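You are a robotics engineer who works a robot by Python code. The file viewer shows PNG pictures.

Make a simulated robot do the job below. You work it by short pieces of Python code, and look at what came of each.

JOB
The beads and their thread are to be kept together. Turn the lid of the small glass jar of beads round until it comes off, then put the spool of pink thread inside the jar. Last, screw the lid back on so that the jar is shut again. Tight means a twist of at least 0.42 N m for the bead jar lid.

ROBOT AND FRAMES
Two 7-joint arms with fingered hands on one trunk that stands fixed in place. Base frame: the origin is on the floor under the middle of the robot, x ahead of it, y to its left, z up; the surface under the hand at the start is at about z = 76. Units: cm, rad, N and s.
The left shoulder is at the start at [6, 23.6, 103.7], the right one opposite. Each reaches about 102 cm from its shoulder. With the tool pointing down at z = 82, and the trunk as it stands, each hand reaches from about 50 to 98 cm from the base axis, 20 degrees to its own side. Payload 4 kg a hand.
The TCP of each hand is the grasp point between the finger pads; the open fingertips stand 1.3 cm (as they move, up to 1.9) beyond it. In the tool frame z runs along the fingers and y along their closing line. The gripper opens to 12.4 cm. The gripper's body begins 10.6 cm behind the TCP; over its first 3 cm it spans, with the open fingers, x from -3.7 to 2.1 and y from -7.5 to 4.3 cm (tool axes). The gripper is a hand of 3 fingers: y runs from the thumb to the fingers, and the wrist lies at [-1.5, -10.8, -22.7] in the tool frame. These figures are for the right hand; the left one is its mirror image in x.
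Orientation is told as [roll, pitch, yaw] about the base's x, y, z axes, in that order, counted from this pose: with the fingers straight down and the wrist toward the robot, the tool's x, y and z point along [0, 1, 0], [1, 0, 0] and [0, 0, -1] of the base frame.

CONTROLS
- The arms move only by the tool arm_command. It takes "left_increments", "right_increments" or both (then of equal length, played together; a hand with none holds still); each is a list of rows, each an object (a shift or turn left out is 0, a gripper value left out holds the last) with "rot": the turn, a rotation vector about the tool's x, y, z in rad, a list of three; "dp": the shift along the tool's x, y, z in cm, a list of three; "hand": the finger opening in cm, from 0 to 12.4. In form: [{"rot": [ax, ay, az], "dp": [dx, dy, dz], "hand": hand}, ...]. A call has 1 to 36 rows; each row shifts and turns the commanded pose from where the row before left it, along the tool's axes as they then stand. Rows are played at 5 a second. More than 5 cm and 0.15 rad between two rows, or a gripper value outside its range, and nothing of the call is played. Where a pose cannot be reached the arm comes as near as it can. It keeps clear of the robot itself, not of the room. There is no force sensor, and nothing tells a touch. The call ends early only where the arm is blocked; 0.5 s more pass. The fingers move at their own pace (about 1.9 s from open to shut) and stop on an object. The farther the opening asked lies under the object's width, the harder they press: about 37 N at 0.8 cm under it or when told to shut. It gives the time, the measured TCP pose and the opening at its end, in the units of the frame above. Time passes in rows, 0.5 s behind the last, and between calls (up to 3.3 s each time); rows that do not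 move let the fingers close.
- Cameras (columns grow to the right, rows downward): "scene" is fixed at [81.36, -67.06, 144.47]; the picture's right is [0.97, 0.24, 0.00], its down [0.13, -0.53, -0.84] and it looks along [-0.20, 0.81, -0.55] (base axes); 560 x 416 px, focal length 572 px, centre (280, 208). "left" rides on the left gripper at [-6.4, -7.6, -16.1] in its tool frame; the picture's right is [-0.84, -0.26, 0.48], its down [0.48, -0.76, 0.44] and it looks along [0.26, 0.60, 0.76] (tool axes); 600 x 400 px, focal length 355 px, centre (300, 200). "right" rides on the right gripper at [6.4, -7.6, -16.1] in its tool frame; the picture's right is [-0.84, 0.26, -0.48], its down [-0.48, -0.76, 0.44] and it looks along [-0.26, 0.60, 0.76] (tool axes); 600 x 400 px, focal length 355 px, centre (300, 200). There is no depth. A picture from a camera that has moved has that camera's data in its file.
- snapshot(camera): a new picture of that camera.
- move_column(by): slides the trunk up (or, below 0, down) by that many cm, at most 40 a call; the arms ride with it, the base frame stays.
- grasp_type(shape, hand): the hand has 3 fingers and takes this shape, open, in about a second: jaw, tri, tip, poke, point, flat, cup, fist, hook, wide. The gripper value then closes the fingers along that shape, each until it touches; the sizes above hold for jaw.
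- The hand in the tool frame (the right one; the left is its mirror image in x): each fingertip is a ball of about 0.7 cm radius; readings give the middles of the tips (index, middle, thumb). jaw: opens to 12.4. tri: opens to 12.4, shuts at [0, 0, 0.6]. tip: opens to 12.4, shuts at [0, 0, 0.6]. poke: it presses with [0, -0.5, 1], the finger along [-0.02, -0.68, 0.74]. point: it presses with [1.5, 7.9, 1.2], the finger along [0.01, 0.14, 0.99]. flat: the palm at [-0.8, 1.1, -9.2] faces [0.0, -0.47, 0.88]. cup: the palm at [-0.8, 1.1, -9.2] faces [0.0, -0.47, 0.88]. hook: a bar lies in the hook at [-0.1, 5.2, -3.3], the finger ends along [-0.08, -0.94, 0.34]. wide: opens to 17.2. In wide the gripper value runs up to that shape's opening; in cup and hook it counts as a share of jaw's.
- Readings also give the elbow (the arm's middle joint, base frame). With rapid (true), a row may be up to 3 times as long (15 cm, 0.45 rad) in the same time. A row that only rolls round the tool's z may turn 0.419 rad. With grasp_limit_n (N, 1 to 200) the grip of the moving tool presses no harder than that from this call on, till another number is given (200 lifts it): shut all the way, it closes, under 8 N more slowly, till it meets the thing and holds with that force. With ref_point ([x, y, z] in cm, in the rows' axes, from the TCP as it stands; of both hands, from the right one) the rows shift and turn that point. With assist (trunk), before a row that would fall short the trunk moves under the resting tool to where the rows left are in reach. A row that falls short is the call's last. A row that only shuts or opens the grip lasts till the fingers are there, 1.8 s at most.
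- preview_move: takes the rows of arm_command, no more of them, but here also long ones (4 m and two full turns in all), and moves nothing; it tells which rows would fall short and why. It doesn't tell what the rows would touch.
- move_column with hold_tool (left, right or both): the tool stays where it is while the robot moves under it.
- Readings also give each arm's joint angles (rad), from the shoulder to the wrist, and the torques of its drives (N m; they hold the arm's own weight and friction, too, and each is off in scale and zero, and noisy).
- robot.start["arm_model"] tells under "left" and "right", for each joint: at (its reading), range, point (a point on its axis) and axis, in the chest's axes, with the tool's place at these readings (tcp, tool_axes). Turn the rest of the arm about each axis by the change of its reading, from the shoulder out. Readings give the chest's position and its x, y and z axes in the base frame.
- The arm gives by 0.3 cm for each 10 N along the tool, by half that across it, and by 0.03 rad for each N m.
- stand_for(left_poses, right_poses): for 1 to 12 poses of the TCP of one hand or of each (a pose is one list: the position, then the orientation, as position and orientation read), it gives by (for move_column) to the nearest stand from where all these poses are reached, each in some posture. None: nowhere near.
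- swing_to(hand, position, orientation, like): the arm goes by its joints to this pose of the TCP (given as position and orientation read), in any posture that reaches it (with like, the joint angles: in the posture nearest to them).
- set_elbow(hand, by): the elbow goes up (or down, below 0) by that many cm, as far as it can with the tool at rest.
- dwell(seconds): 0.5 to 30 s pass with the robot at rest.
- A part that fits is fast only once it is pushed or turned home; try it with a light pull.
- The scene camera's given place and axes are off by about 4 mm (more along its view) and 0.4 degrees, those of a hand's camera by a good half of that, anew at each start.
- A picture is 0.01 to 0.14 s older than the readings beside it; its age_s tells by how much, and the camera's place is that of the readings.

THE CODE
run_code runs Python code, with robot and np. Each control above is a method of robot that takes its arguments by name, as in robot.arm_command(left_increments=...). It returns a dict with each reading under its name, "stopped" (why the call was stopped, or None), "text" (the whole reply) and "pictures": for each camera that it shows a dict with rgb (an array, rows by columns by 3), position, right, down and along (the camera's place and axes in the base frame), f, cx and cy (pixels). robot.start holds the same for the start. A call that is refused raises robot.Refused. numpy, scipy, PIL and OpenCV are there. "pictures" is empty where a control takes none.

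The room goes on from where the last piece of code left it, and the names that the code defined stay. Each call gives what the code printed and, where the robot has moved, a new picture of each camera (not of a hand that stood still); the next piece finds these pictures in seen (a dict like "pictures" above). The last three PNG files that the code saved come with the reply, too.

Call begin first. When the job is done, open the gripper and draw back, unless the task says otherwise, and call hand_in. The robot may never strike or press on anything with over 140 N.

Request:
begin()

```text
The code runs in /workdir/runs/start0.
t: 0.0
left_position: [55.74, 25.57, 109.7]
left_orientation: [0.0, 0.002, -0.001]
left_gripper_width: 12.35
left_shape: jaw
left_fingertips: [[-0.74, 6.81, 0.52], [0.95, 6.92, 0.51], [0.07, -6.85, 0.24]]
left_joint angles: [-0.113, -0.002, 0.052, 1.993, -0.677, 0.632, 0.497]
left_joint torques: [-4.65, -9.72, 3.97, -8.75, -0.09, -0.64, 0.07]
left_elbow: [9.65, 36.64, 141.41]
right_position: [63.14, -38.15, 105.87]
right_orientation: [0.0, 0.001, -0.001]
right_gripper_width: 12.36
right_shape: jaw
right_fingertips: [[0.8, 6.92, 0.5], [-0.9, 6.84, 0.5], [0.02, -6.96, 0.15]]
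right_joint angles: [-0.058, 0.173, -0.225, 1.768, -0.291, 0.522, -0.066]
right_joint torques: [-5.29, -13.39, 3.1, -8.63, 0.35, -0.74, -0.12]
right_elbow: [16.69, -36.94, 139.81]
trunk travel left (down, up): [-40.0, 19.0]
chest position: [0.16, -0.07, 103.69]
chest axes: [[1.0, 0.0, -0.0015], [0.0, 1.0, 0.0002], [0.0015, -0.0002, 1.0]]
at 0 s; pictures: scene, right, left
```

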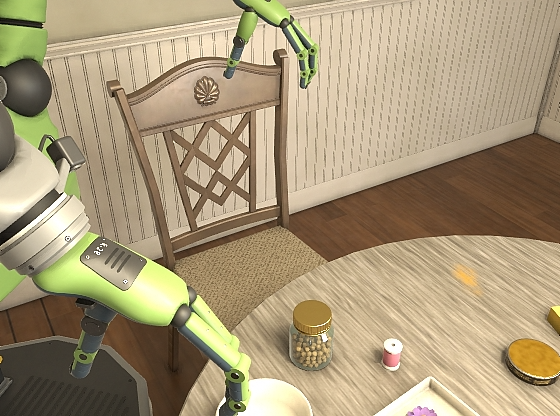

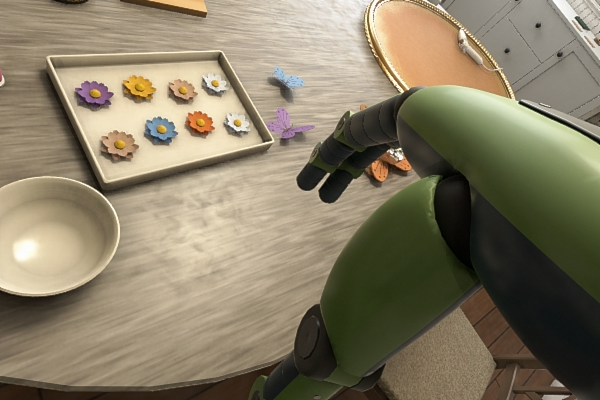

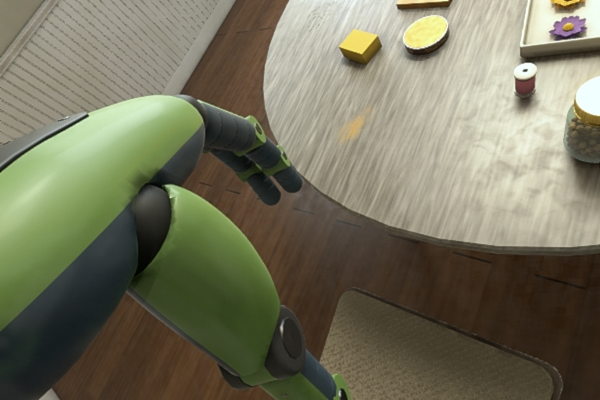

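```python
import numpy as np, json
from PIL import Image
s=robot.start
print(s.keys())
print(s['arm_model'])
for k,p in s['pictures'].items():
    print(k,{a:(b if a!='rgb' else b.shape) for a,b in p.items()})
def crop(p,box,scale,name):
    im=Image.fromarray(p['rgb']).crop(box)
    im=im.resize((int(im.width*scale),int(im.height*scale)),Image.BICUBIC); im.save(name)
crop(s['pictures']['scene'],(230,270,450,416),5,'a.png')
crop(s['pictures']['left'],(450,0,600,200),5,'b.png')
```

```text
dict_keys(['stopped', 'text', 't', 'left_position', 'left_orientation', 'left_gripper_width', 'left_shape', 'left_fingertips', 'left_joint angles', 'left_joint torques', 'left_elbow', 'right_position', 'right_orientation', 'right_gripper_width', 'right_shape', 'right_fingertips', 'right_joint angles', 'right_joint torques', 'right_elbow', 'trunk travel left (down, up)', 'chest position', 'chest axes', 'pictures', 'arm_model'])
{'left': {'at': [-0.1138, -0.00209, 0.05288, 1.99386, -0.67649, 0.63181, 0.49812], 'range': [[-2.25147, 2.25147], [-1.46608, 2.05949], [-2.56563, 2.56563], [0.03491, 2.56563], [-2.86234, 2.86234], [-2.00713, 2.00713], [-3.00197, 3.00197]], 'point': [[5.87, 17.67, -16.13], [5.85, 23.58, 0.03], [5.8, 27.67, 11.24], [9.58, 36.62, 37.61], [21.86, 34.24, 37.14], [44.61, 27.11, 28.8], [48.83, 27.11, 23.21]], 'axis': [[-0.0014, 0.3431, 0.9393], [0.114, 0.9332, -0.3407], [0.0035, -0.3433, -0.9392], [0.1663, 0.9263, -0.338], [-0.9006, 0.2823, 0.3305], [0.3811, 0.8785, 0.2881], [-0.6033, 0.0002, 0.7975]], 'slides': [False, False, False, False, False, False, False], 'tcp': [55.41, 25.6, 6.15], 'tool_axes': [[0.0, 1.0, -0.0002], [1.0, 0.0, 0.0019], [0.0019, -0.0002, -1.0]]}, 'right': {'at': [-0.05812, 0.17226, -0.2248, 1.76784, -0.29112, 0.52273, -0.06632], 'range': [[-2.25147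, 2.25147], [-1.46608, 2.05949], [-2.56563, 2.56563], [0.03491, 2.56563], [-2.86234, 2.86234], [-2.00713, 2.00713], [-3.00197, 3.00197]], 'point': [[5.87, -17.64, -16.12], [5.85, -23.54, 0.04], [7.87, -27.46, 11.12], [16.41, -36.98, 36.15], [28.75, -38.72, 34.92], [51.99, -39.56, 25.06], [56.21, -39.56, 19.48]], 'axis': [[0.0014, 0.3427, -0.9394], [-0.0586, 0.9378, 0.3421], [0.1697, -0.3283, 0.9292], [0.1622, 0.9393, 0.3023], [0.92, -0.0332, -0.3904], [0.0529, 0.9978, 0.0399], [0.6034, -0.0001, -0.7974]], 'slides': [False, False, False, False, False, False, False], 'tcp': [62.79, -38.05, 2.41], 'tool_axes': [[0.0, 1.0, -0.0001], [1.0, 0.0, 0.002], [0.002, -0.0001, -1.0]]}}
scene {'position': array([ 81.36, -67.06, 144.47]), 'right': array([0.9701, 0.2428, 0.    ]), 'down': array([ 0.1332, -0.5322, -0.8361]), 'along': array([-0.203 ,  0.8111, -0.5486]), 'f': 571.5, 'cx': 280.0, 'cy': 208.0, 'age_s': 0.097, 'rgb': (416, 560, 3)}
right {'position': array([ 55.37, -31.64, 121.96]), 'right': array([ 0.257 , -0.8375,  0.4823]), 'down': array([-0.76  , -0.4834, -0.4345]), 'along': array([ 0.5969, -0.2548, -0.7607]), 'f': 354.7, 'cx': 300.0, 'cy': 200.0, 'age_s': 0.093, 'rgb': (400, 600, 3)}
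left {'position': array([ 48.13,  19.21, 125.8 ]), 'right': array([-0.2584, -0.8365, -0.4832]), 'down': array([-0.7599,  0.4849, -0.4331]), 'along': array([ 0.5965,  0.2553, -0.7609]), 'f': 354.7, 'cx': 300.0, 'cy': 200.0, 'age_s': 0.073, 'rgb': (400, 600, 3)}
at 0 s; pictures: a.png, b.png
```

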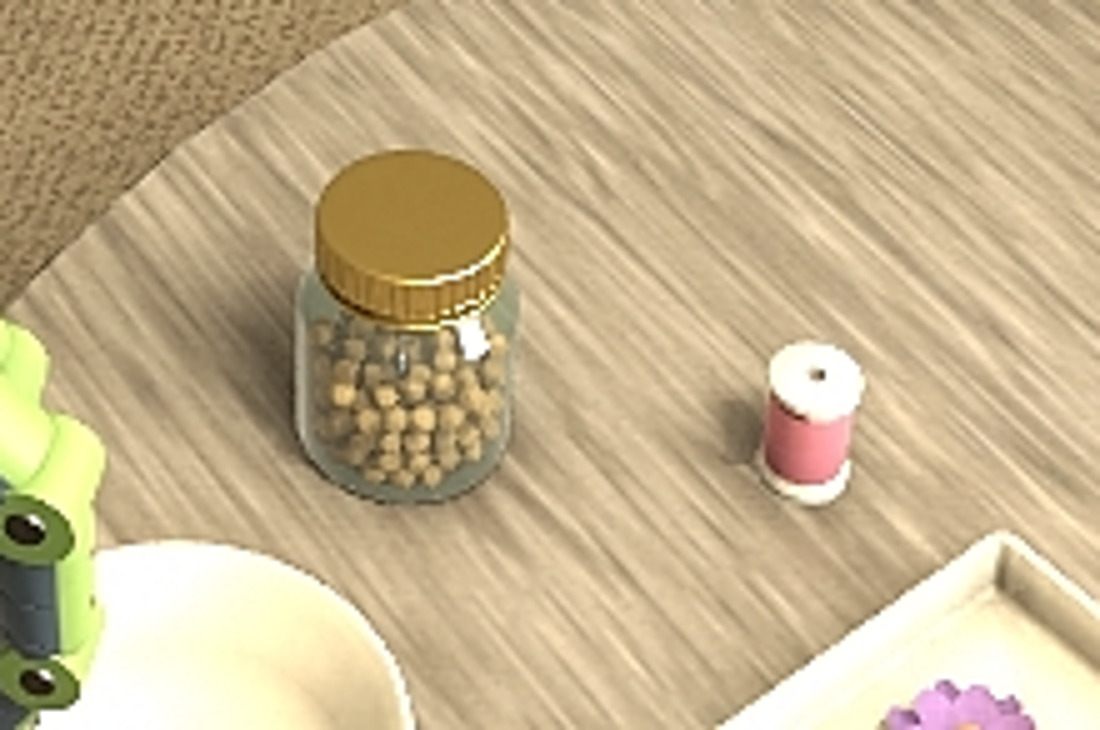

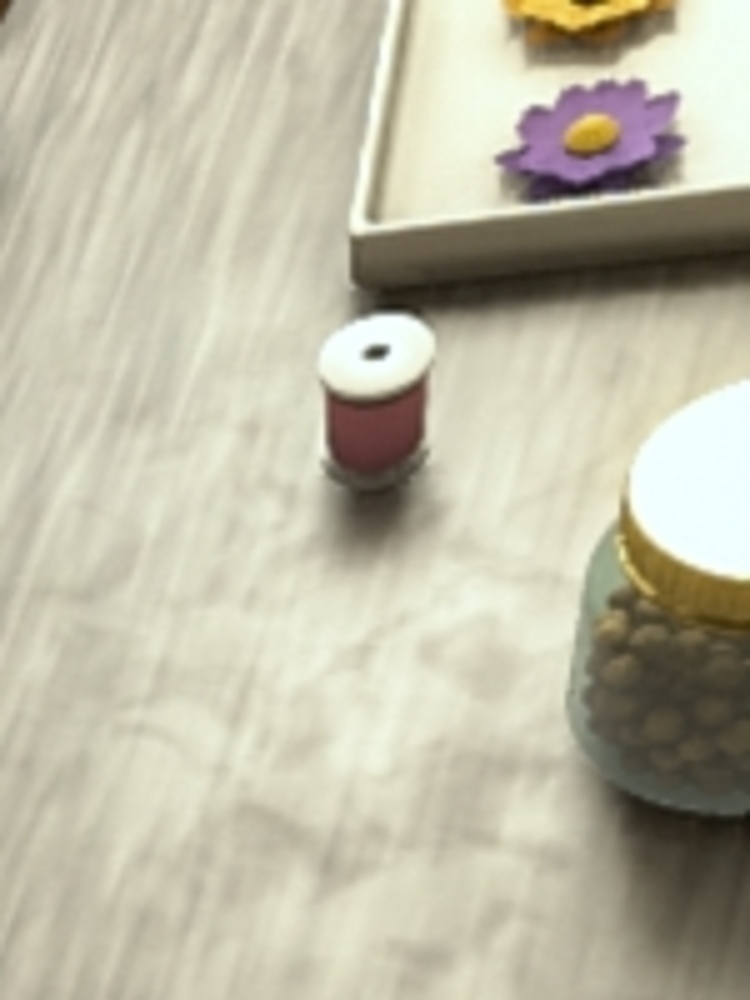

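```python
from scipy.spatial.transform import Rotation as Rot
def ray(p,u,v):
    d=np.array(p['along'])+np.array(p['right'])*(u-p['cx'])/p['f']+np.array(p['down'])*(v-p['cy'])/p['f']
    return np.array(p['position'],float),d/np.linalg.norm(d)
def onz(p,u,v,z):
    o,d=ray(p,u,v); return o+d*(z-o[2])/d[2]
def tri(*obs):
    A=np.zeros((3,3));b=np.zeros(3)
    for p,u,v in obs:
        o,d=ray(p,u,v);M=np.eye(3)-np.outer(d,d);A+=M;b+=M@o
    x=np.linalg.solve(A,b)
    return x,[round(float(np.linalg.norm(np.cross(x-ray(*ob)[0],ray(*ob)[1]))),2) for ob in obs]
def proj(p,X):
    d=np.array(X,float)-p['position']
    z=d@p['along']
    return np.stack([p['cx']+p['f']*(d@p['right'])/z,p['cy']+p['f']*(d@p['down'])/z],-1)
np.set_printoptions(precision=3,suppress=True)
P=s['pictures']; S=P['scene'];L=P['left'];R=P['right']
print('spool top',tri((S,230+817/5,270+376/5),(L,450+376/5,353/5)))
print('tray corner',tri((S,230+1000/5,270+538/5),(L,450+355/5,228/5),(R,47,56)))
print('flower',tri((S,422,416),(L,450+592/5,133/5),(R,95,93)))
for z in (84,85,86,87): print(z,onz(S,230+412/5,270+217/5,z))
print(onz(S,230+405/5,270+503/5,76),onz(S,230+805/5,270+503/5,76))
print('bowl',onz(R,42,236,81),onz(R,119,230,81), onz(S,265,378,81))
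```

```text
spool top (array([83.517, -3.71 , 79.894]), [0.37, 0.37])
tray corner (array([89.279, -6.7  , 78.262]), [0.66, 0.43, 0.37])
flower (array([ 88.535, -13.352,  77.404]), [0.48, 0.39, 0.11])
84 [70.739 -4.532 84.   ]
85 [70.915 -5.566 85.   ]
86 [71.091 -6.6   86.   ]
87 [71.266 -7.635 87.   ]
[71.568 -8.483 76.   ] [83.39  -5.524 76.   ]
bowl [ 67.167 -20.818  81.   ] [ 71.128 -26.471  81.   ] [ 66.327 -15.602  81.   ]
at 0 s; pictures: none, as the robot has not moved
```

```python
R0=np.array([[0,1,0],[1,0,0],[0,0,-1.]]).T
def RM(rpy): return Rot.from_euler('xyz',rpy).as_matrix()@R0
def RPY(M): return Rot.from_matrix(M@R0.T).as_euler('xyz')
def Rz(a): return Rot.from_rotvec([0,0,a]).as_matrix()
last=s
def meas(h,r=None):
    r=r or last
    return np.array(r[h+'_position'],float),RM(r[h+'_orientation'])
cmd={h:meas(h) for h in('left','right')}
def mkrows(start,wps,step=2.5,rstep=0.1):
    p,M=start;rows=[]
    for wp in wps:
        q,N=np.array(wp[0],float),wp[1]
        rv=Rot.from_matrix(M.T@N).as_rotvec()
        n=max(1,int(np.ceil(max(np.linalg.norm(q-p)/step,np.linalg.norm(rv)/rstep)-1e-9)))
        d=(q-p)/n
        for i in range(n):
            row={'dp':[float(x) for x in M.T@d],'rot':[float(x) for x in rv/n]}
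            if len(wp)>2 and wp[2] is not None: row['hand']=float(wp[2])
            rows.append(row)
            M=M@Rot.from_rotvec(rv/n).as_matrix();p=p+d
    return rows,(p,M)
def show(r,hs=('left','right')):
    print('t',r['t'],'stopped',r['stopped'])
    for h in hs:
        p,M=meas(h,r)
        print(h,p,np.array(r[h+'_orientation']),'w',r[h+'_gripper_width'],'err',p-cmd[h][0],Rot.from_matrix(M@cmd[h][1].T).as_rotvec())
        print('   q',r[h+'_joint angles'],'tau',r[h+'_joint torques'])
def go(h,wps,step=2.5,rstep=0.1,quiet=False,**kw):
    global last
    rows,end=mkrows(cmd[h],wps,step,rstep)
    for i in range(0,len(rows),36):
        r=robot.arm_command(**{h+'_increments':rows[i:i+36]},**kw); last=r
        if r['stopped']:
            print('STOPPED',r['text']); cmd[h]=meas(h); return r
    cmd[h]=end
    if not quiet: show(r,(h,))
    return r
def pv(h,wps,step=10,rstep=0.3):
    rows,end=mkrows(cmd[h],wps,step,rstep)
    r=robot.preview_move(**{h+'_increments':rows}); print(len(rows),r['text']); return r
J=np.array([70.9,-5.3])
for sg in (1,-1):
    pv('right',[([*J,100],RM([0,0,0])),([*J,84],RM([0,0,0]))]+[([*J,84],RM([0,0,sg*0.2*i])) for i in range(1,16)])
def side(yaw,tilt):
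    z=np.array([np.cos(yaw)*np.cos(tilt),np.sin(yaw)*np.cos(tilt),-np.sin(tilt)])
    y=np.array([-np.sin(yaw),np.cos(yaw),0]);x=np.cross(y,z)
    return np.array([x,y,z]).T
for yaw in (-0.8,-1.2,-1.57):
    M=side(yaw,0.2)
    print(yaw,RPY(M),'wrist',np.array([*J,79.5])+M@[1.5,-10.8,-22.7])
    pv('left',[(np.array([*J,95])-10*M[:,2],M),(np.array([*J,79.5])-10*M[:,2],M),([*J,79.5],M)])
print('table edge',[onz(S,u,v,76) for u,v in[(185,405),(230,332),(290,283),(330,261),(400,241),(470,235),(555,246)]])
print([onz(L,u,v,76) for u,v in[(265,70),(300,175),(400,232),(500,247),(598,246)]])
print('chair',tri((S,286,226),(L,560,375)),tri((S,330,261),(L,350,290)))
```

```text
21 right hand would fall short: row 21 (row 21: joint 6 at its end (1 is at the shoulder); short by 0.2 cm and 0.105 rad; no clear posture reaches the last pose from here; it does with the tool turned by [-0.07, -0.524, 0.0] rad about the base axes; with assist the robot looks for a place from which the rows are in reach)
right fingertips at the last pose, as now bent (base frame): [[63.8, -5.0, 83.6], [64.0, -3.4, 83.6], [77.6, -6.2, 83.9]]
21 right hand would fall short: row 19, 20, 21 (row 19: joint 6 at its end (1 is at the shoulder); short by 0.2 cm and 0.052 rad; no clear posture reaches the last pose from here; it does with the tool turned by [0.07, -0.524, 0.0] rad about the base axes; with assist the robot looks for a place from which the rows are in reach)
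right fingertips at the last pose, as now bent (base frame): [[64.0, -7.0, 83.6], [63.8, -5.3, 83.6], [77.6, -4.2, 83.9]]
-0.8 [-1.371  0.     0.771] wrist [47.445  3.349 82.54 ]
9 every row is in reach
left fingertips at the last pose, as now bent (base frame): [[76.3, -0.9, 80.2], [76.0, -0.7, 78.6], [66.1, -10.2, 79.5]]
-1.2 [-1.371  0.     0.371] wrist [52.664 11.8   82.54 ]
8 every row is in reach
left fingertips at the last pose, as now bent (base frame): [[77.5, -3.4, 80.2], [77.4, -3.0, 78.6], [64.5, -8.0, 79.5]]
-1.57 [-1.371  0.     0.001] wrist [60.082 17.237 82.54 ]
8 every row is in reach
left fingertips at the last pose, as now bent (base frame): [[77.8, -5.9, 80.2], [77.8, -5.6, 78.6], [64.0, -5.5, 79.5]]
table edge [array([ 55.312, -19.007,  76.   ]), array([57.07 , -3.807, 76.   ]), array([63.83 , 10.477, 76.   ]), array([69.793, 18.562, 76.   ]), array([82.322, 28.307, 76.   ]), array([96.008, 33.843, 76.   ]), array([112.259,  34.087,  76.   ])]
[array([129.007,  33.591,  76.   ]), array([92.454, 34.287, 76.   ]), array([72.338, 22.573, 76.   ]), array([64.115, 12.265, 76.   ]), array([59.566,  3.55 , 76.   ])]
chair (array([55.169, 16.812, 82.908]), [6.17, 6.17]) (array([69.636, 34.71 , 64.985]), [2.4, 2.4])
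at 0 s; pictures: scene
```

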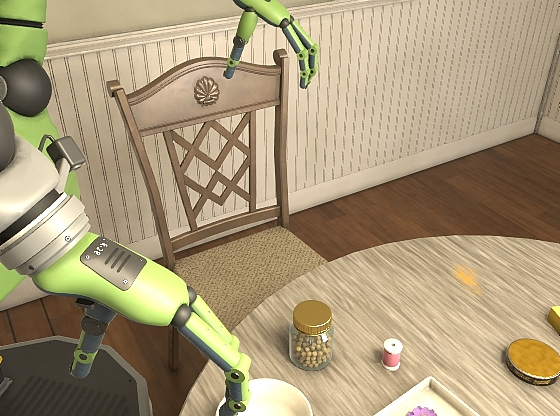

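```python
print('rear leg',onz(S,176,370,0),'seat',[onz(S,u,v,46) for u,v in [(175,262),(286,226)]],[onz(L,u,v,46) for u,v in [(350,290),(560,375)]])
for z in (90,95,100,105): print(z,onz(S,113,84,z),onz(S,280,52,z))
r=go('right',[([70,-14,104],RM([0,0,0]))],step=3)
print(r['text'])
```

```text
rear leg [18.508 46.231  0.   ] seat [array([23.52 , 45.312, 46.   ]), array([49.055, 69.424, 46.   ])] [array([79.344, 41.344, 46.   ]), array([50.062, 12.086, 46.   ])]
90 [ 4.907 59.866 90.   ] [40.664 95.543 90.   ]
95 [11.925 48.215 95.   ] [44.4   80.617 95.   ]
100 [ 18.943  36.564 100.   ] [ 48.135  65.691 100.   ]
105 [ 25.961  24.913 105.   ] [ 51.871  50.765 105.   ]
t 3.0 stopped None
right [ 69.91 -13.87 103.98] [ 0.     0.001 -0.001] w 12.36 err [-0.09  0.13 -0.02] [ 0.     0.001 -0.001]
   q [-0.506, 0.469, -0.297, 1.637, -0.613, 0.562, 0.604] tau [-7.59, -16.46, 1.32, -8.54, -0.03, -0.73, -0.07]
t: 3.0
left_position: [55.76, 25.58, 109.71]
left_orientation: [0.0, 0.002, -0.001]
left_gripper_width: 12.35
left_shape: jaw
left_fingertips: [[-0.74, 6.81, 0.52], [0.95, 6.92, 0.51], [0.07, -6.85, 0.24]]
left_joint angles: [-0.115, -0.002, 0.054, 1.993, -0.675, 0.634, 0.499]
left_joint torques: [-4.67, -9.04, 3.99, -8.72, -0.08, -0.64, 0.07]
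left_elbow: [9.65, 36.64, 141.41]
right_position: [69.91, -13.87, 103.98]
right_orientation: [0.0, 0.001, -0.001]
right_gripper_width: 12.36
right_shape: jaw
right_fingertips: [[0.8, 6.92, 0.5], [-0.9, 6.84, 0.5], [0.02, -6.96, 0.15]]
right_joint angles: [-0.506, 0.469, -0.297, 1.637, -0.613, 0.562, 0.604]
right_joint torques: [-7.59, -16.46, 1.32, -8.54, -0.03, -0.73, -0.07]
right_elbow: [25.15, -26.36, 138.64]
right joints allow a turn about the tool's z of: [2.094, -2.269]
trunk travel left (down, up): [-40.0, 19.0]
chest position: [0.31, -0.1, 103.7]
chest axes: [[1.0, 0.0001, -0.0017], [-0.0001, 1.0, -0.0003], [0.0017, 0.0003, 1.0]]
at 3 s; pictures: scene, right
```

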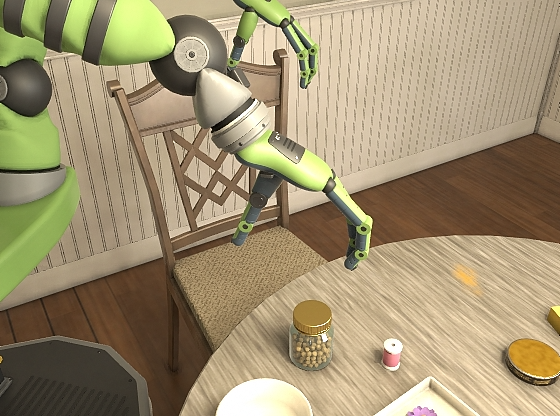

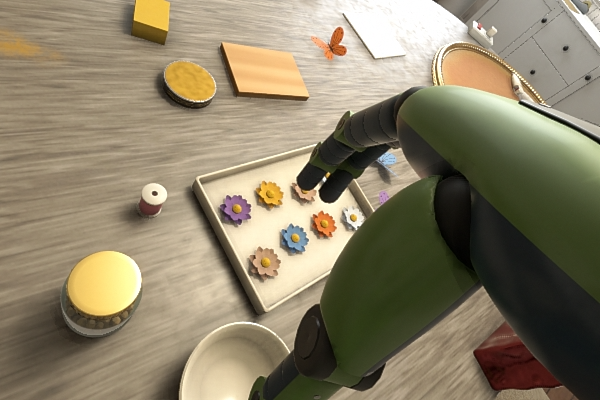

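```python
V=[dict(seen)]
r=go('right',[([66,-8,96],RM([0,0,0]))],step=3)
R2=robot.snapshot(camera='right')['pictures']['right']
crop(V[0]['right'],(40,160,200,350),5,'a.png')
print(proj(R2,[*J,85]))
u,v=proj(R2,[*J,83]); crop(R2,(int(u-90),int(v-90),int(u+90),int(v+90)),5,'b.png');print(int(u-90),int(v-90))
```

```text
t 4.3 stopped None
right [65.75 -7.87 96.05] [ 0.     0.001 -0.001] w 12.37 err [-0.25  0.13  0.05] [ 0.     0.001 -0.001]
   q [-0.721, 0.56, -0.469, 1.834, -0.778, 0.37, 0.935] tau [-7.15, -15.4, 0.31, -7.82, -0.03, -0.59, -0.09]
[218.765 246.916]
121 164
at 4 s; pictures: scene, right, a.png, b.png
```

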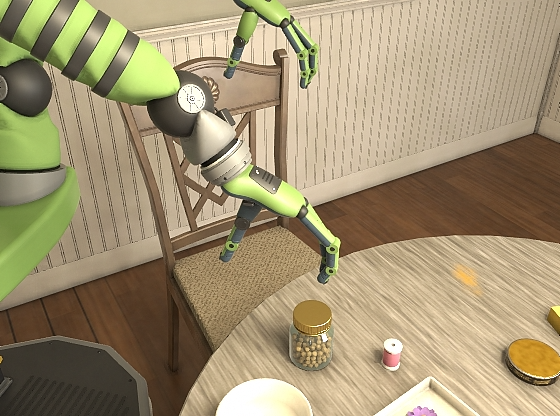

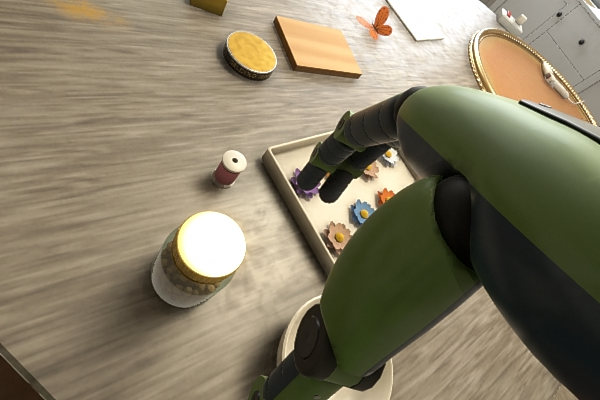

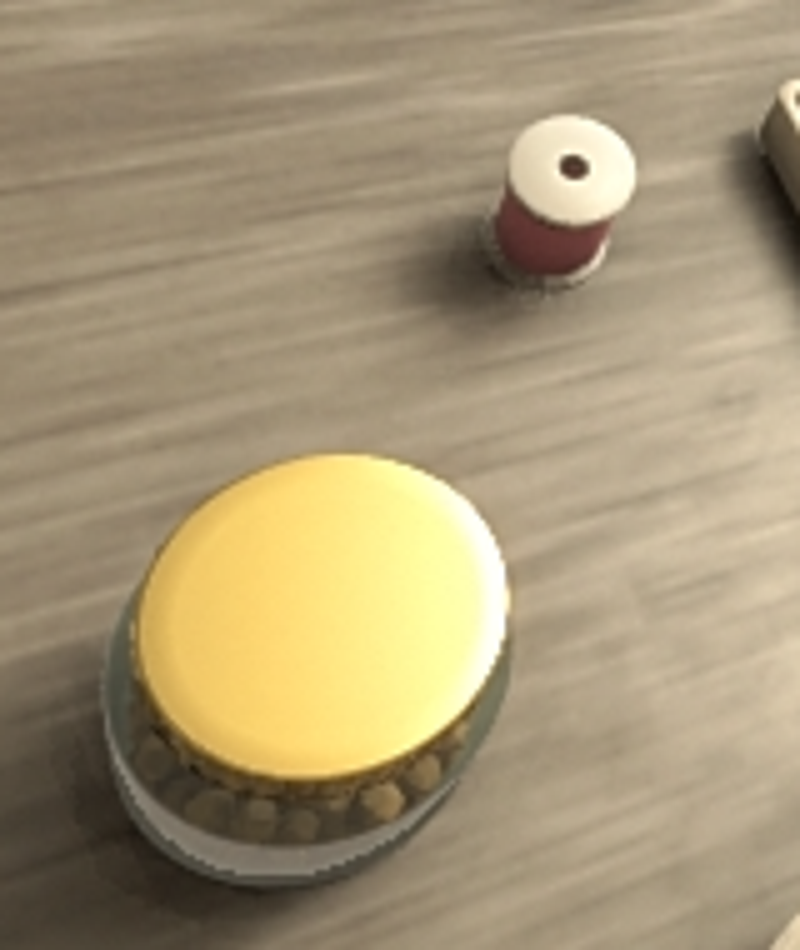

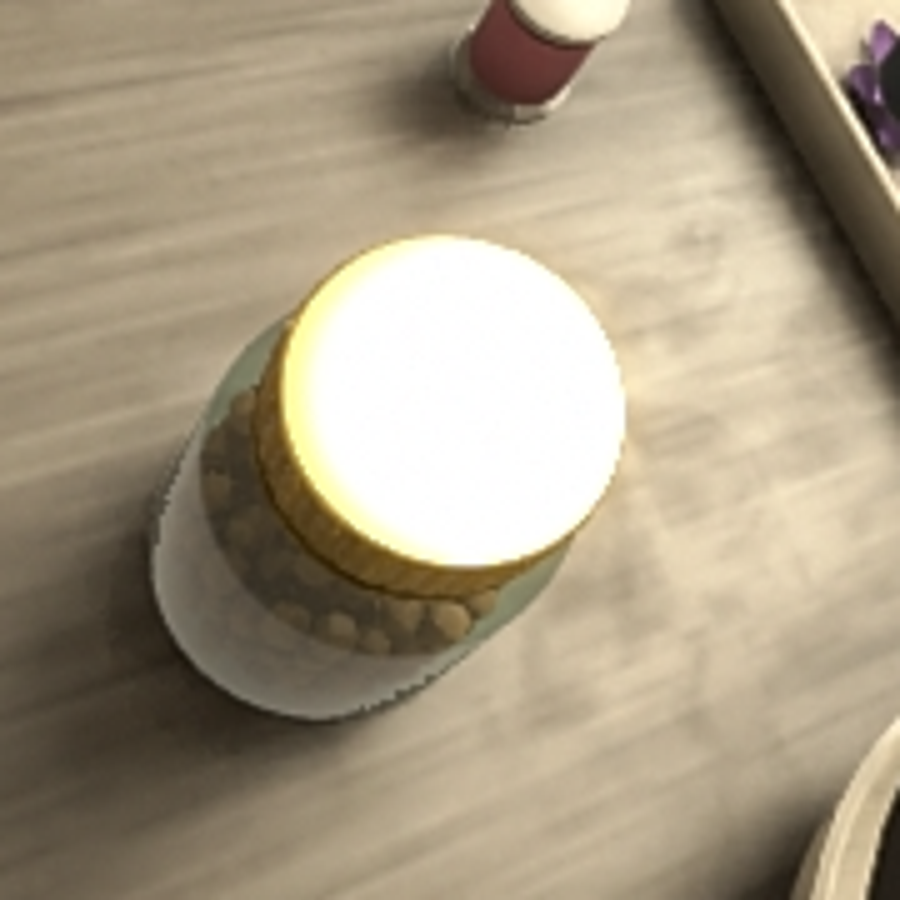

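```python
views=[V[0]['right'],R2]
for pos,yaw in [([71,-8,95],1.2),([70,-5,95],0.3),([69,-3,95],-1.1)]:
    go('right',[(pos,RM([0,0,yaw]))],step=3,rstep=0.12)
    robot.dwell(seconds=0.5)
    views.append(robot.snapshot(camera='right')['pictures']['right'])
for i,p in enumerate(views[2:]): Image.fromarray(p['rgb']).resize((1200,800),Image.BICUBIC).save(f'v{i}.png')
```

```text
t 6.9 stopped None
right [70.87 -8.14 95.06] [ 0.002 -0.004  1.207] w 12.37 err [-0.13 -0.14  0.06] [0.004 0.    0.007]
   q [0.272, 0.827, 0.705, 1.393, -0.391, 0.81, -0.827] tau [-9.17, -22.76, 7.35, -5.7, 0.66, -0.56, -0.05]
t 9.6 stopped None
right [69.83 -4.98 95.21] [0.006 0.001 0.3  ] w 12.37 err [-0.17  0.02  0.21] [ 0.005  0.003 -0.   ]
   q [-0.424, 0.621, -0.145, 1.674, -0.62, 0.356, 0.454] tau [-8.41, -18.97, 2.25, -8.01, 0.08, -0.74, -0.09]
t 12.8 stopped None
right [68.82 -2.87 95.13] [ 0.005  0.004 -1.098] w 12.37 err [-0.18  0.13  0.13] [ 0.006 -0.003  0.002]
   q [-0.941, 1.005, -0.737, 1.347, -0.403, 1.093, 1.707] tau [-7.23, -21.62, -4.38, -8.07, -0.38, 0.03, -0.1]
at 13 s; pictures: scene, right, v0.png, v1.png, v2.png
```

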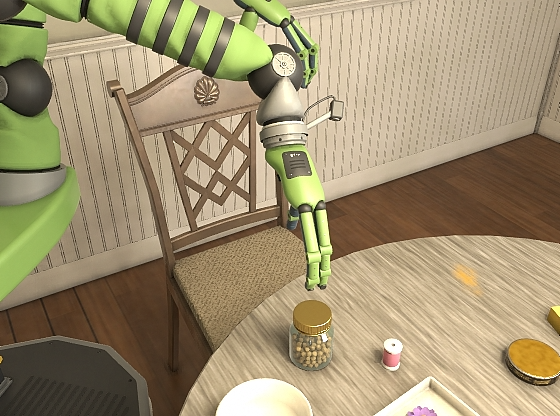

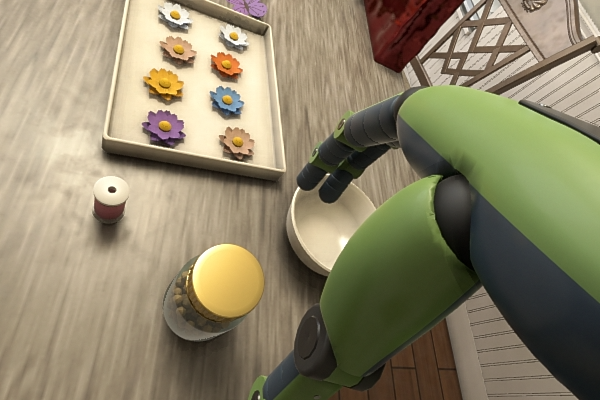

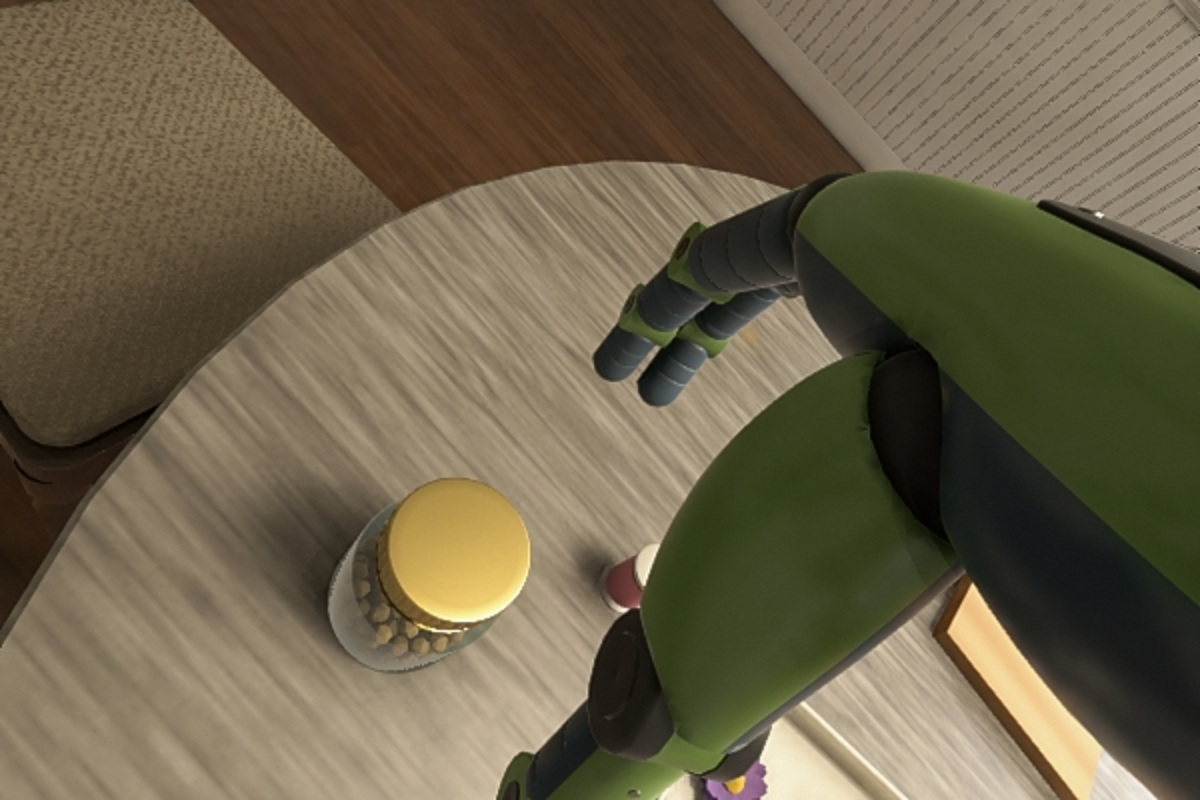

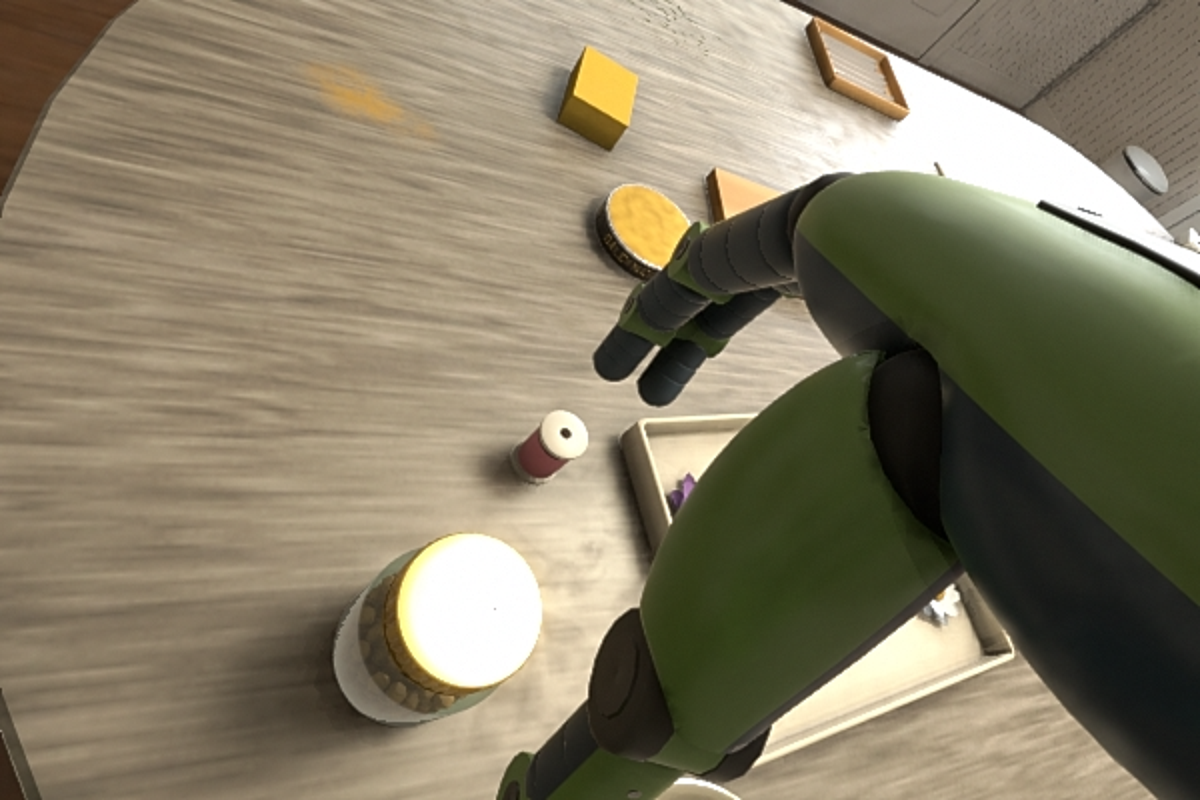

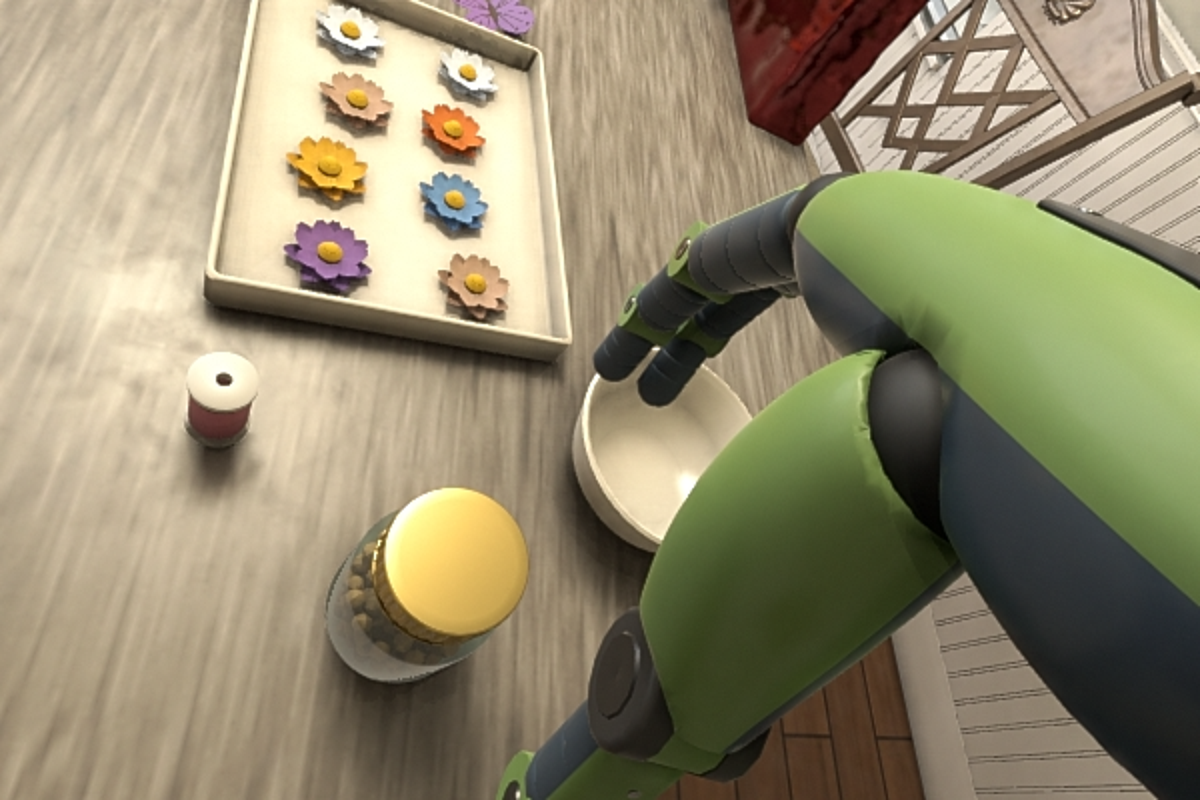

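```python
import cv2
from scipy.optimize import least_squares
from scipy import ndimage as ndi
# observations (pixel edge coordinates)
obs={ 'spool':{0:(40+573/5,160+167/5),1:(235.3,161.3),3:(283,216.7),4:(112.2,189.8)},
 'purple':{0:(237,208.5),4:(165,126)},
 'tan':{0:(266,262),1:(340,238.5),4:(238,141.7)},
 'blue':{0:(295.5,238.5),1:(364,214),4:(227.5,99.7)},
 'lid':{0:(40+324/5,160+616/5),1:(121+453/5,164+401/5),2:(229.5,275.2),3:(235,305.3),4:(228,281.3)}}
def refine_yellow(p,u,v,r=7):
    x0,y0=int(u-r),int(v-r);im=p['rgb'][y0:y0+2*r+1,x0:x0+2*r+1].astype(float)
    m=(im[...,2]<0.45*im[...,0])&(im[...,1]>0.55*im[...,0])
    lab,n=ndi.label(m); 
    if n==0: return u,v
    k=lab[r,r] or 1
    yy,xx=np.nonzero(lab==k); return x0+xx.mean()+.5,y0+yy.mean()+.5
for n in('purple','blue'):
    for i,(u,v) in obs[n].items(): print(n,i,(u,v),refine_yellow(views[i],u,v))
def adj(p,c):
    Rm=np.array([p['right'],p['down'],p['along']]).T
    q=dict(p);q['position']=p['position']+Rm@c[:3];Rn=Rm@Rot.from_rotvec(c[3:6]).as_matrix()
    q['right'],q['down'],q['along']=Rn.T;return q
names=list(obs)
x0=np.concatenate([np.zeros(6)]+[tri(*[(views[i],*uv) for i,uv in obs[n].items()])[0] for n in names])
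print(x0[6:].reshape(-1,3))
def res(x):
    c=x[:6];o=list(c[:3]/0.2)+list(c[3:]/0.004)
    for k,n in enumerate(names):
        for i,uv in obs[n].items(): o+=list((proj(adj(views[i],c),x[6+3*k:9+3*k])-uv)/0.8)
    return np.array(o)
f=least_squares(res,x0);print(f.x[:6],names,f.x[6:].reshape(-1,3),res(f.x))
cR=f.x[:6]
```

```text
purple 0 (237, 208.5) (np.float64(236.7340425531915), np.float64(209.0531914893617))
purple 4 (165, 126) (np.float64(165.13529411764705), np.float64(126.62941176470588))
blue 0 (295.5, 238.5) (np.float64(295.15625), np.float64(238.03125))
blue 1 (364, 214) (np.float64(364.1111111111111), np.float64(214.36111111111111))
blue 4 (227.5, 99.7) (np.float64(227.14), np.float64(100.26))
[[ 83.226  -3.401  80.488]
 [ 88.627 -13.191  77.53 ]
 [ 83.389 -20.069  77.231]
 [ 89.048 -23.01   77.287]
 [ 70.847  -4.571  84.997]]
[-0.011 -0.064  0.018  0.001 -0.    -0.005] ['spool', 'purple', 'tan', 'blue', 'lid'] [[ 83.207  -3.351  80.616]
 [ 88.64  -13.126  77.621]
 [ 83.47  -20.018  77.315]
 [ 89.12  -22.913  77.395]
 [ 70.865  -4.549  85.123]] [-0.053 -0.318  0.089  0.322 -0.015 -1.132  0.629  0.78  -0.842 -2.15
  0.269  1.368 -0.074  0.262 -0.356  0.449 -0.072 -0.436  0.559  1.636
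 -0.814 -1.464  0.113 -0.256  0.109  0.351 -0.219 -0.283  0.042 -0.106
  1.126  0.137 -1.158 -0.876  0.03   0.312 -0.209 -0.124  0.696  0.384]
at 13 s; pictures: none, as the robot has not moved
```

```python
from PIL import ImageDraw
def circ(c,r,z,n=90):
    a=np.linspace(0,2*np.pi,n);return np.stack([c[0]+r*np.cos(a),c[1]+r*np.sin(a),np.full(n,z)],1)
def over(p,center,half,scale,curves,name=None):
    u,v=proj(p,center);x0,y0=int(u-half),int(v-half)
    im=Image.fromarray(p['rgb']).crop((x0,y0,x0+2*half,y0+2*half)).resize((2*half*scale,2*half*scale),Image.BICUBIC)
    d=ImageDraw.Draw(im);cols=['red','cyan','lime','blue','magenta','orange']
    for k,cv in enumerate(curves):
        for q in (proj(p,cv)-[x0,y0])*scale: d.ellipse([q[0]-1,q[1]-1,q[0]+1,q[1]+1],fill=cols[k%6])
    if name: im.save(name)
    return im
def tile(ims,name):
    W=sum(i.width for i in ims);H=max(i.height for i in ims);o=Image.new('RGB',(W,H));x=0
    for i in ims:o.paste(i,(x,0));x+=i.width
    o.save(name)
J=np.array([70.87,-4.55]);SP=np.array([83.2,-3.35])
cv=[circ(J,2.85,85.1),circ(J,2.9,83.4),circ(J,3.45,76.5)]
tile([over(adj(views[i],cR),[*J,82],65,6,cv) for i in (1,4)],'a.png')
cs=[circ(SP,1.35,80.6,40),circ(SP,1.35,76.4,40)]
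tile([over(adj(views[i],cR),[*SP,78.5],32,10,cs) for i in (1,4)],'b.png')
tile([over(S,[*J,81],45,9,cv),over(S,[*SP,78.5],30,10,cs)],'c.png')
```

```text
at 13 s; pictures: a.png, b.png, c.png
```

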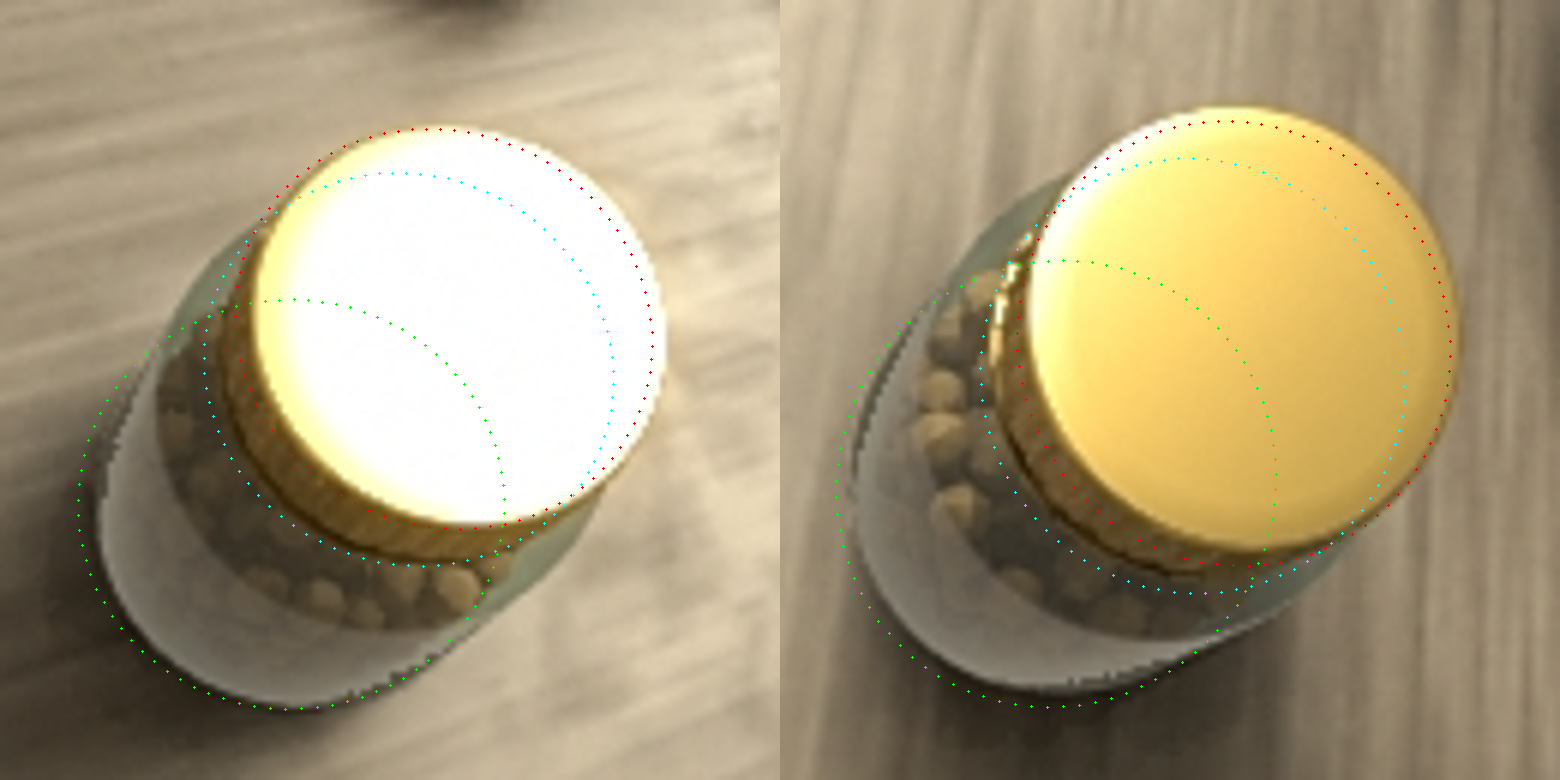

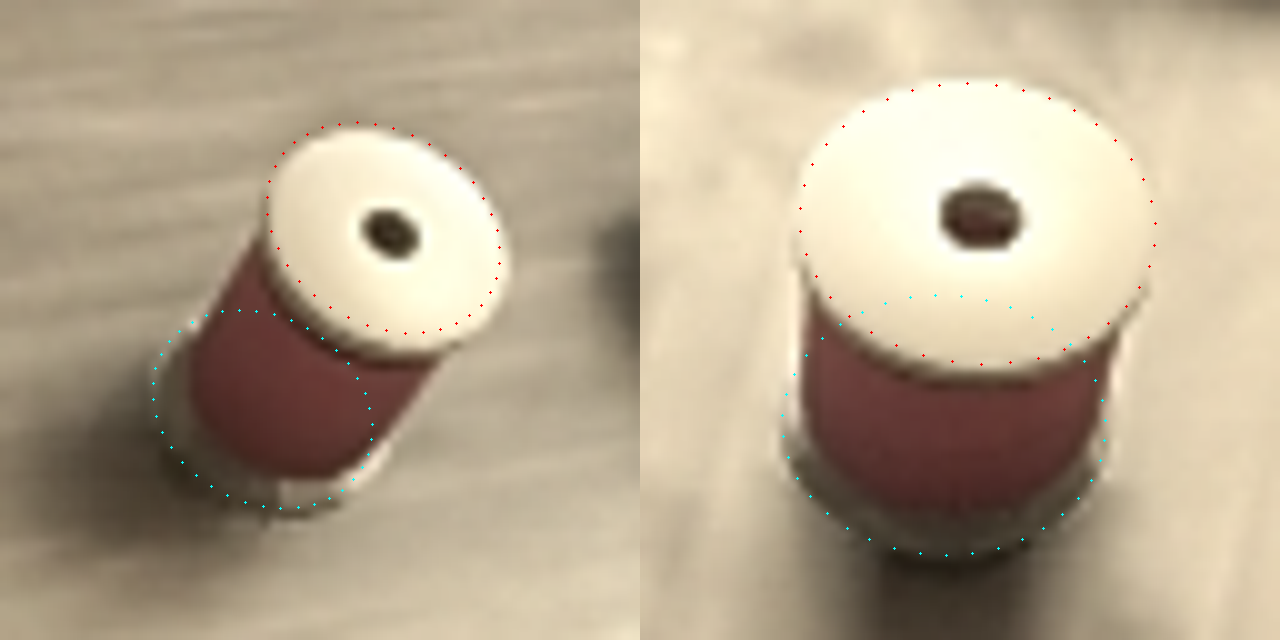

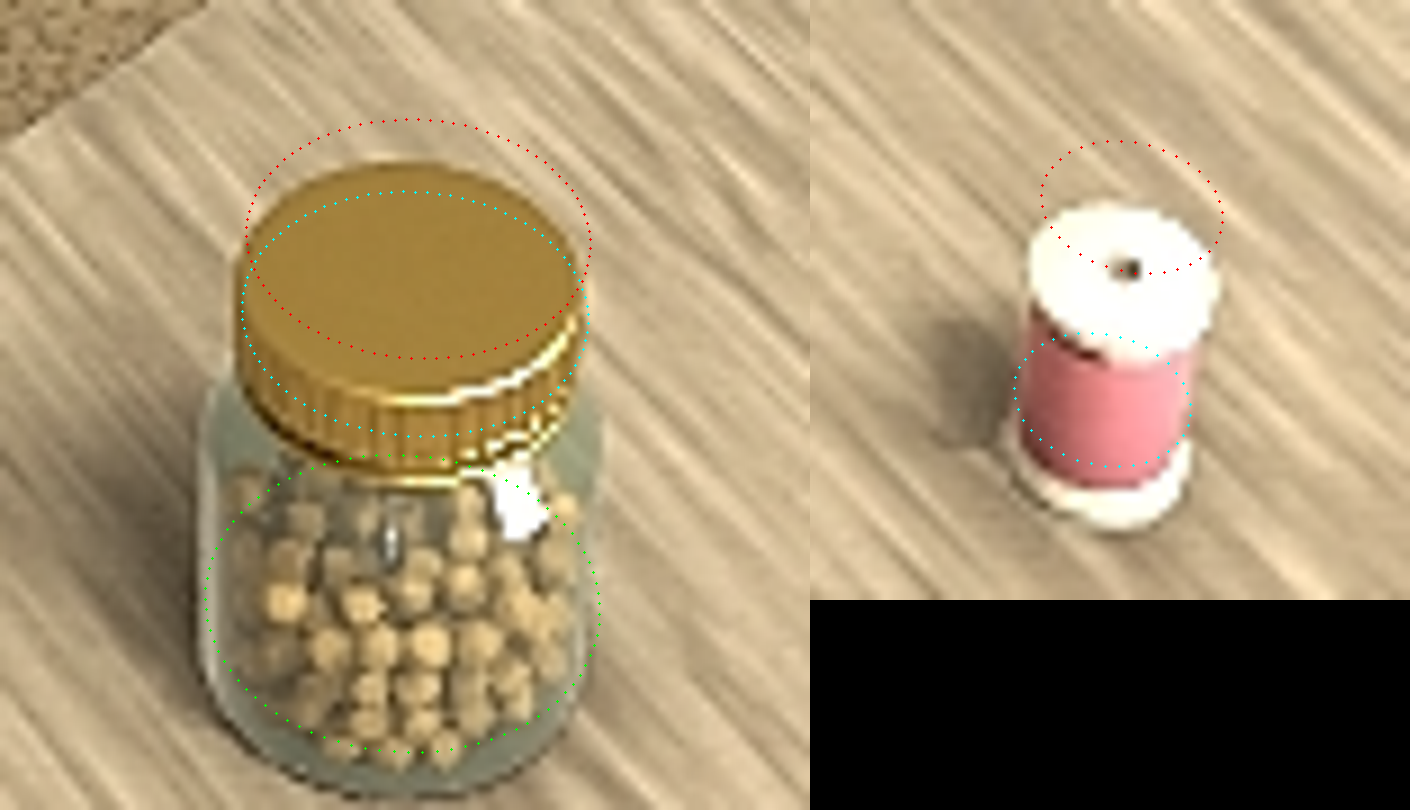

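```python
def edgepts(p,c,r,z,w=6,n=60):
    C=proj(p,[*c,z]);pts=[]
    im=p['rgb'].astype(float)
    for q in proj(p,circ(c,r,z,n))[:-1]:
        d=(q-C)/np.linalg.norm(q-C);t=np.arange(-w,w+.01,.25);xy=q+t[:,None]*d
        ch=np.stack([ndi.map_coordinates(im[...,k],[xy[:,1]-.5,xy[:,0]-.5],order=1) for k in range(3)],1)
        g=-ndi.gaussian_filter1d(ch[:,0],2,order=1);k=np.argmax(g)
        if 2<k<len(t)-3 and g[k]>3: pts.append(xy[k])
    return np.array(pts)
E=[edgepts(adj(p,cR),J,2.85,85.2) for p in views]
print([len(e) for e in E])
def res2(x):
    c=x[:6];o=list(c[:3]/0.2)+list(c[3:]/0.004)
    for k,n in enumerate(names[:-1]):
        for i,uv in obs[n].items(): o+=list((proj(adj(views[i],c),x[6+3*k:9+3*k])-uv)/0.8)
    X=x[18:21];rr=x[21]
    for p,e in zip(views,E):
        q=adj(p,c)
        for u,v in e: o.append((np.linalg.norm(onz(q,u,v,X[2])[:2]-X[:2])-rr)/0.2)
    return np.array(o)
f2=least_squares(res2,np.r_[f.x,2.85],loss='soft_l1');print(f2.x[:6],f2.x[6:21].reshape(-1,3),f2.x[21])
for p,e in zip(views,E):
    q=adj(p,f2.x[:6]);W=np.array([onz(q,u,v,f2.x[20])[:2] for u,v in e])
    g=least_squares(lambda y:np.linalg.norm(W-y[:2],axis=1)-y[2],[*J,2.8],loss='soft_l1',f_scale=0.03);print(g.x,np.std(g.fun))
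```

```text
[59, 58, 55, 54, 59]
[-0.043  0.009 -0.057  0.002  0.001 -0.003] [[ 83.201  -3.318  80.644]
 [ 88.666 -13.143  77.566]
 [ 83.456 -20.034  77.287]
 [ 89.134 -22.961  77.353]
 [ 70.904  -4.598  85.347]] 2.82713225583294
[70.883 -4.565  2.831] 0.017075954522744515
[70.847 -4.694  2.819] 0.019695812076198183
[70.928 -4.543  2.818] 0.1139373933379001
[70.914 -4.567  2.836] 0.0179784713163784
[70.943 -4.609  2.818] 0.08110915078564215
at 13 s; pictures: none, as the robot has not moved
```

```python
cR=f2.x[:6];J=np.array([70.9,-4.6]);SP=np.array([83.2,-3.32])
go('right',[([68,-16,100],RM([0,0,0]))],step=3,rstep=0.12)
ML=side(-1.2,0.25)
GL=np.array([*J,79.9])
pv('left',[(GL-12*ML[:,2]+[0,0,12],ML),(GL-12*ML[:,2],ML),(GL,ML)])
r=go('left',[(GL-12*ML[:,2]+[0,0,12],ML)],step=2.5,rstep=0.1)
print(r['left_elbow'],r['chest position'])
```

```text
t 16.0 stopped None
right [ 67.85 -16.1  100.17] [0.001 0.    0.005] w 12.37 err [-0.15 -0.1   0.17] [0.001 0.    0.005]
   q [-0.548, 0.45, -0.407, 1.775, -0.616, 0.424, 0.607] tau [-6.86, -15.31, 1.45, -8.47, 0.12, -0.58, -0.13]
9 every row is in reach
left fingertips at the last pose, as now bent (base frame): [[77.5, -2.7, 80.6], [77.4, -2.3, 79.0], [64.5, -7.2, 79.9]]
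t 20.0 stopped None
left [66.7   6.32 94.9 ] [-1.32  -0.006  0.374] w 12.37 err [0.013 0.083 0.031] [ 0.003 -0.005  0.003]
   q [0.929, 1.124, 1.14, 2.182, -0.037, -0.625, 0.035] tau [-7.73, -19.13, 10.54, -0.53, -0.53, -0.3, -0.01]
[30.8, 54.41, 109.25] [0.11, 0.13, 103.67]
at 20 s; pictures: scene, right, left
```

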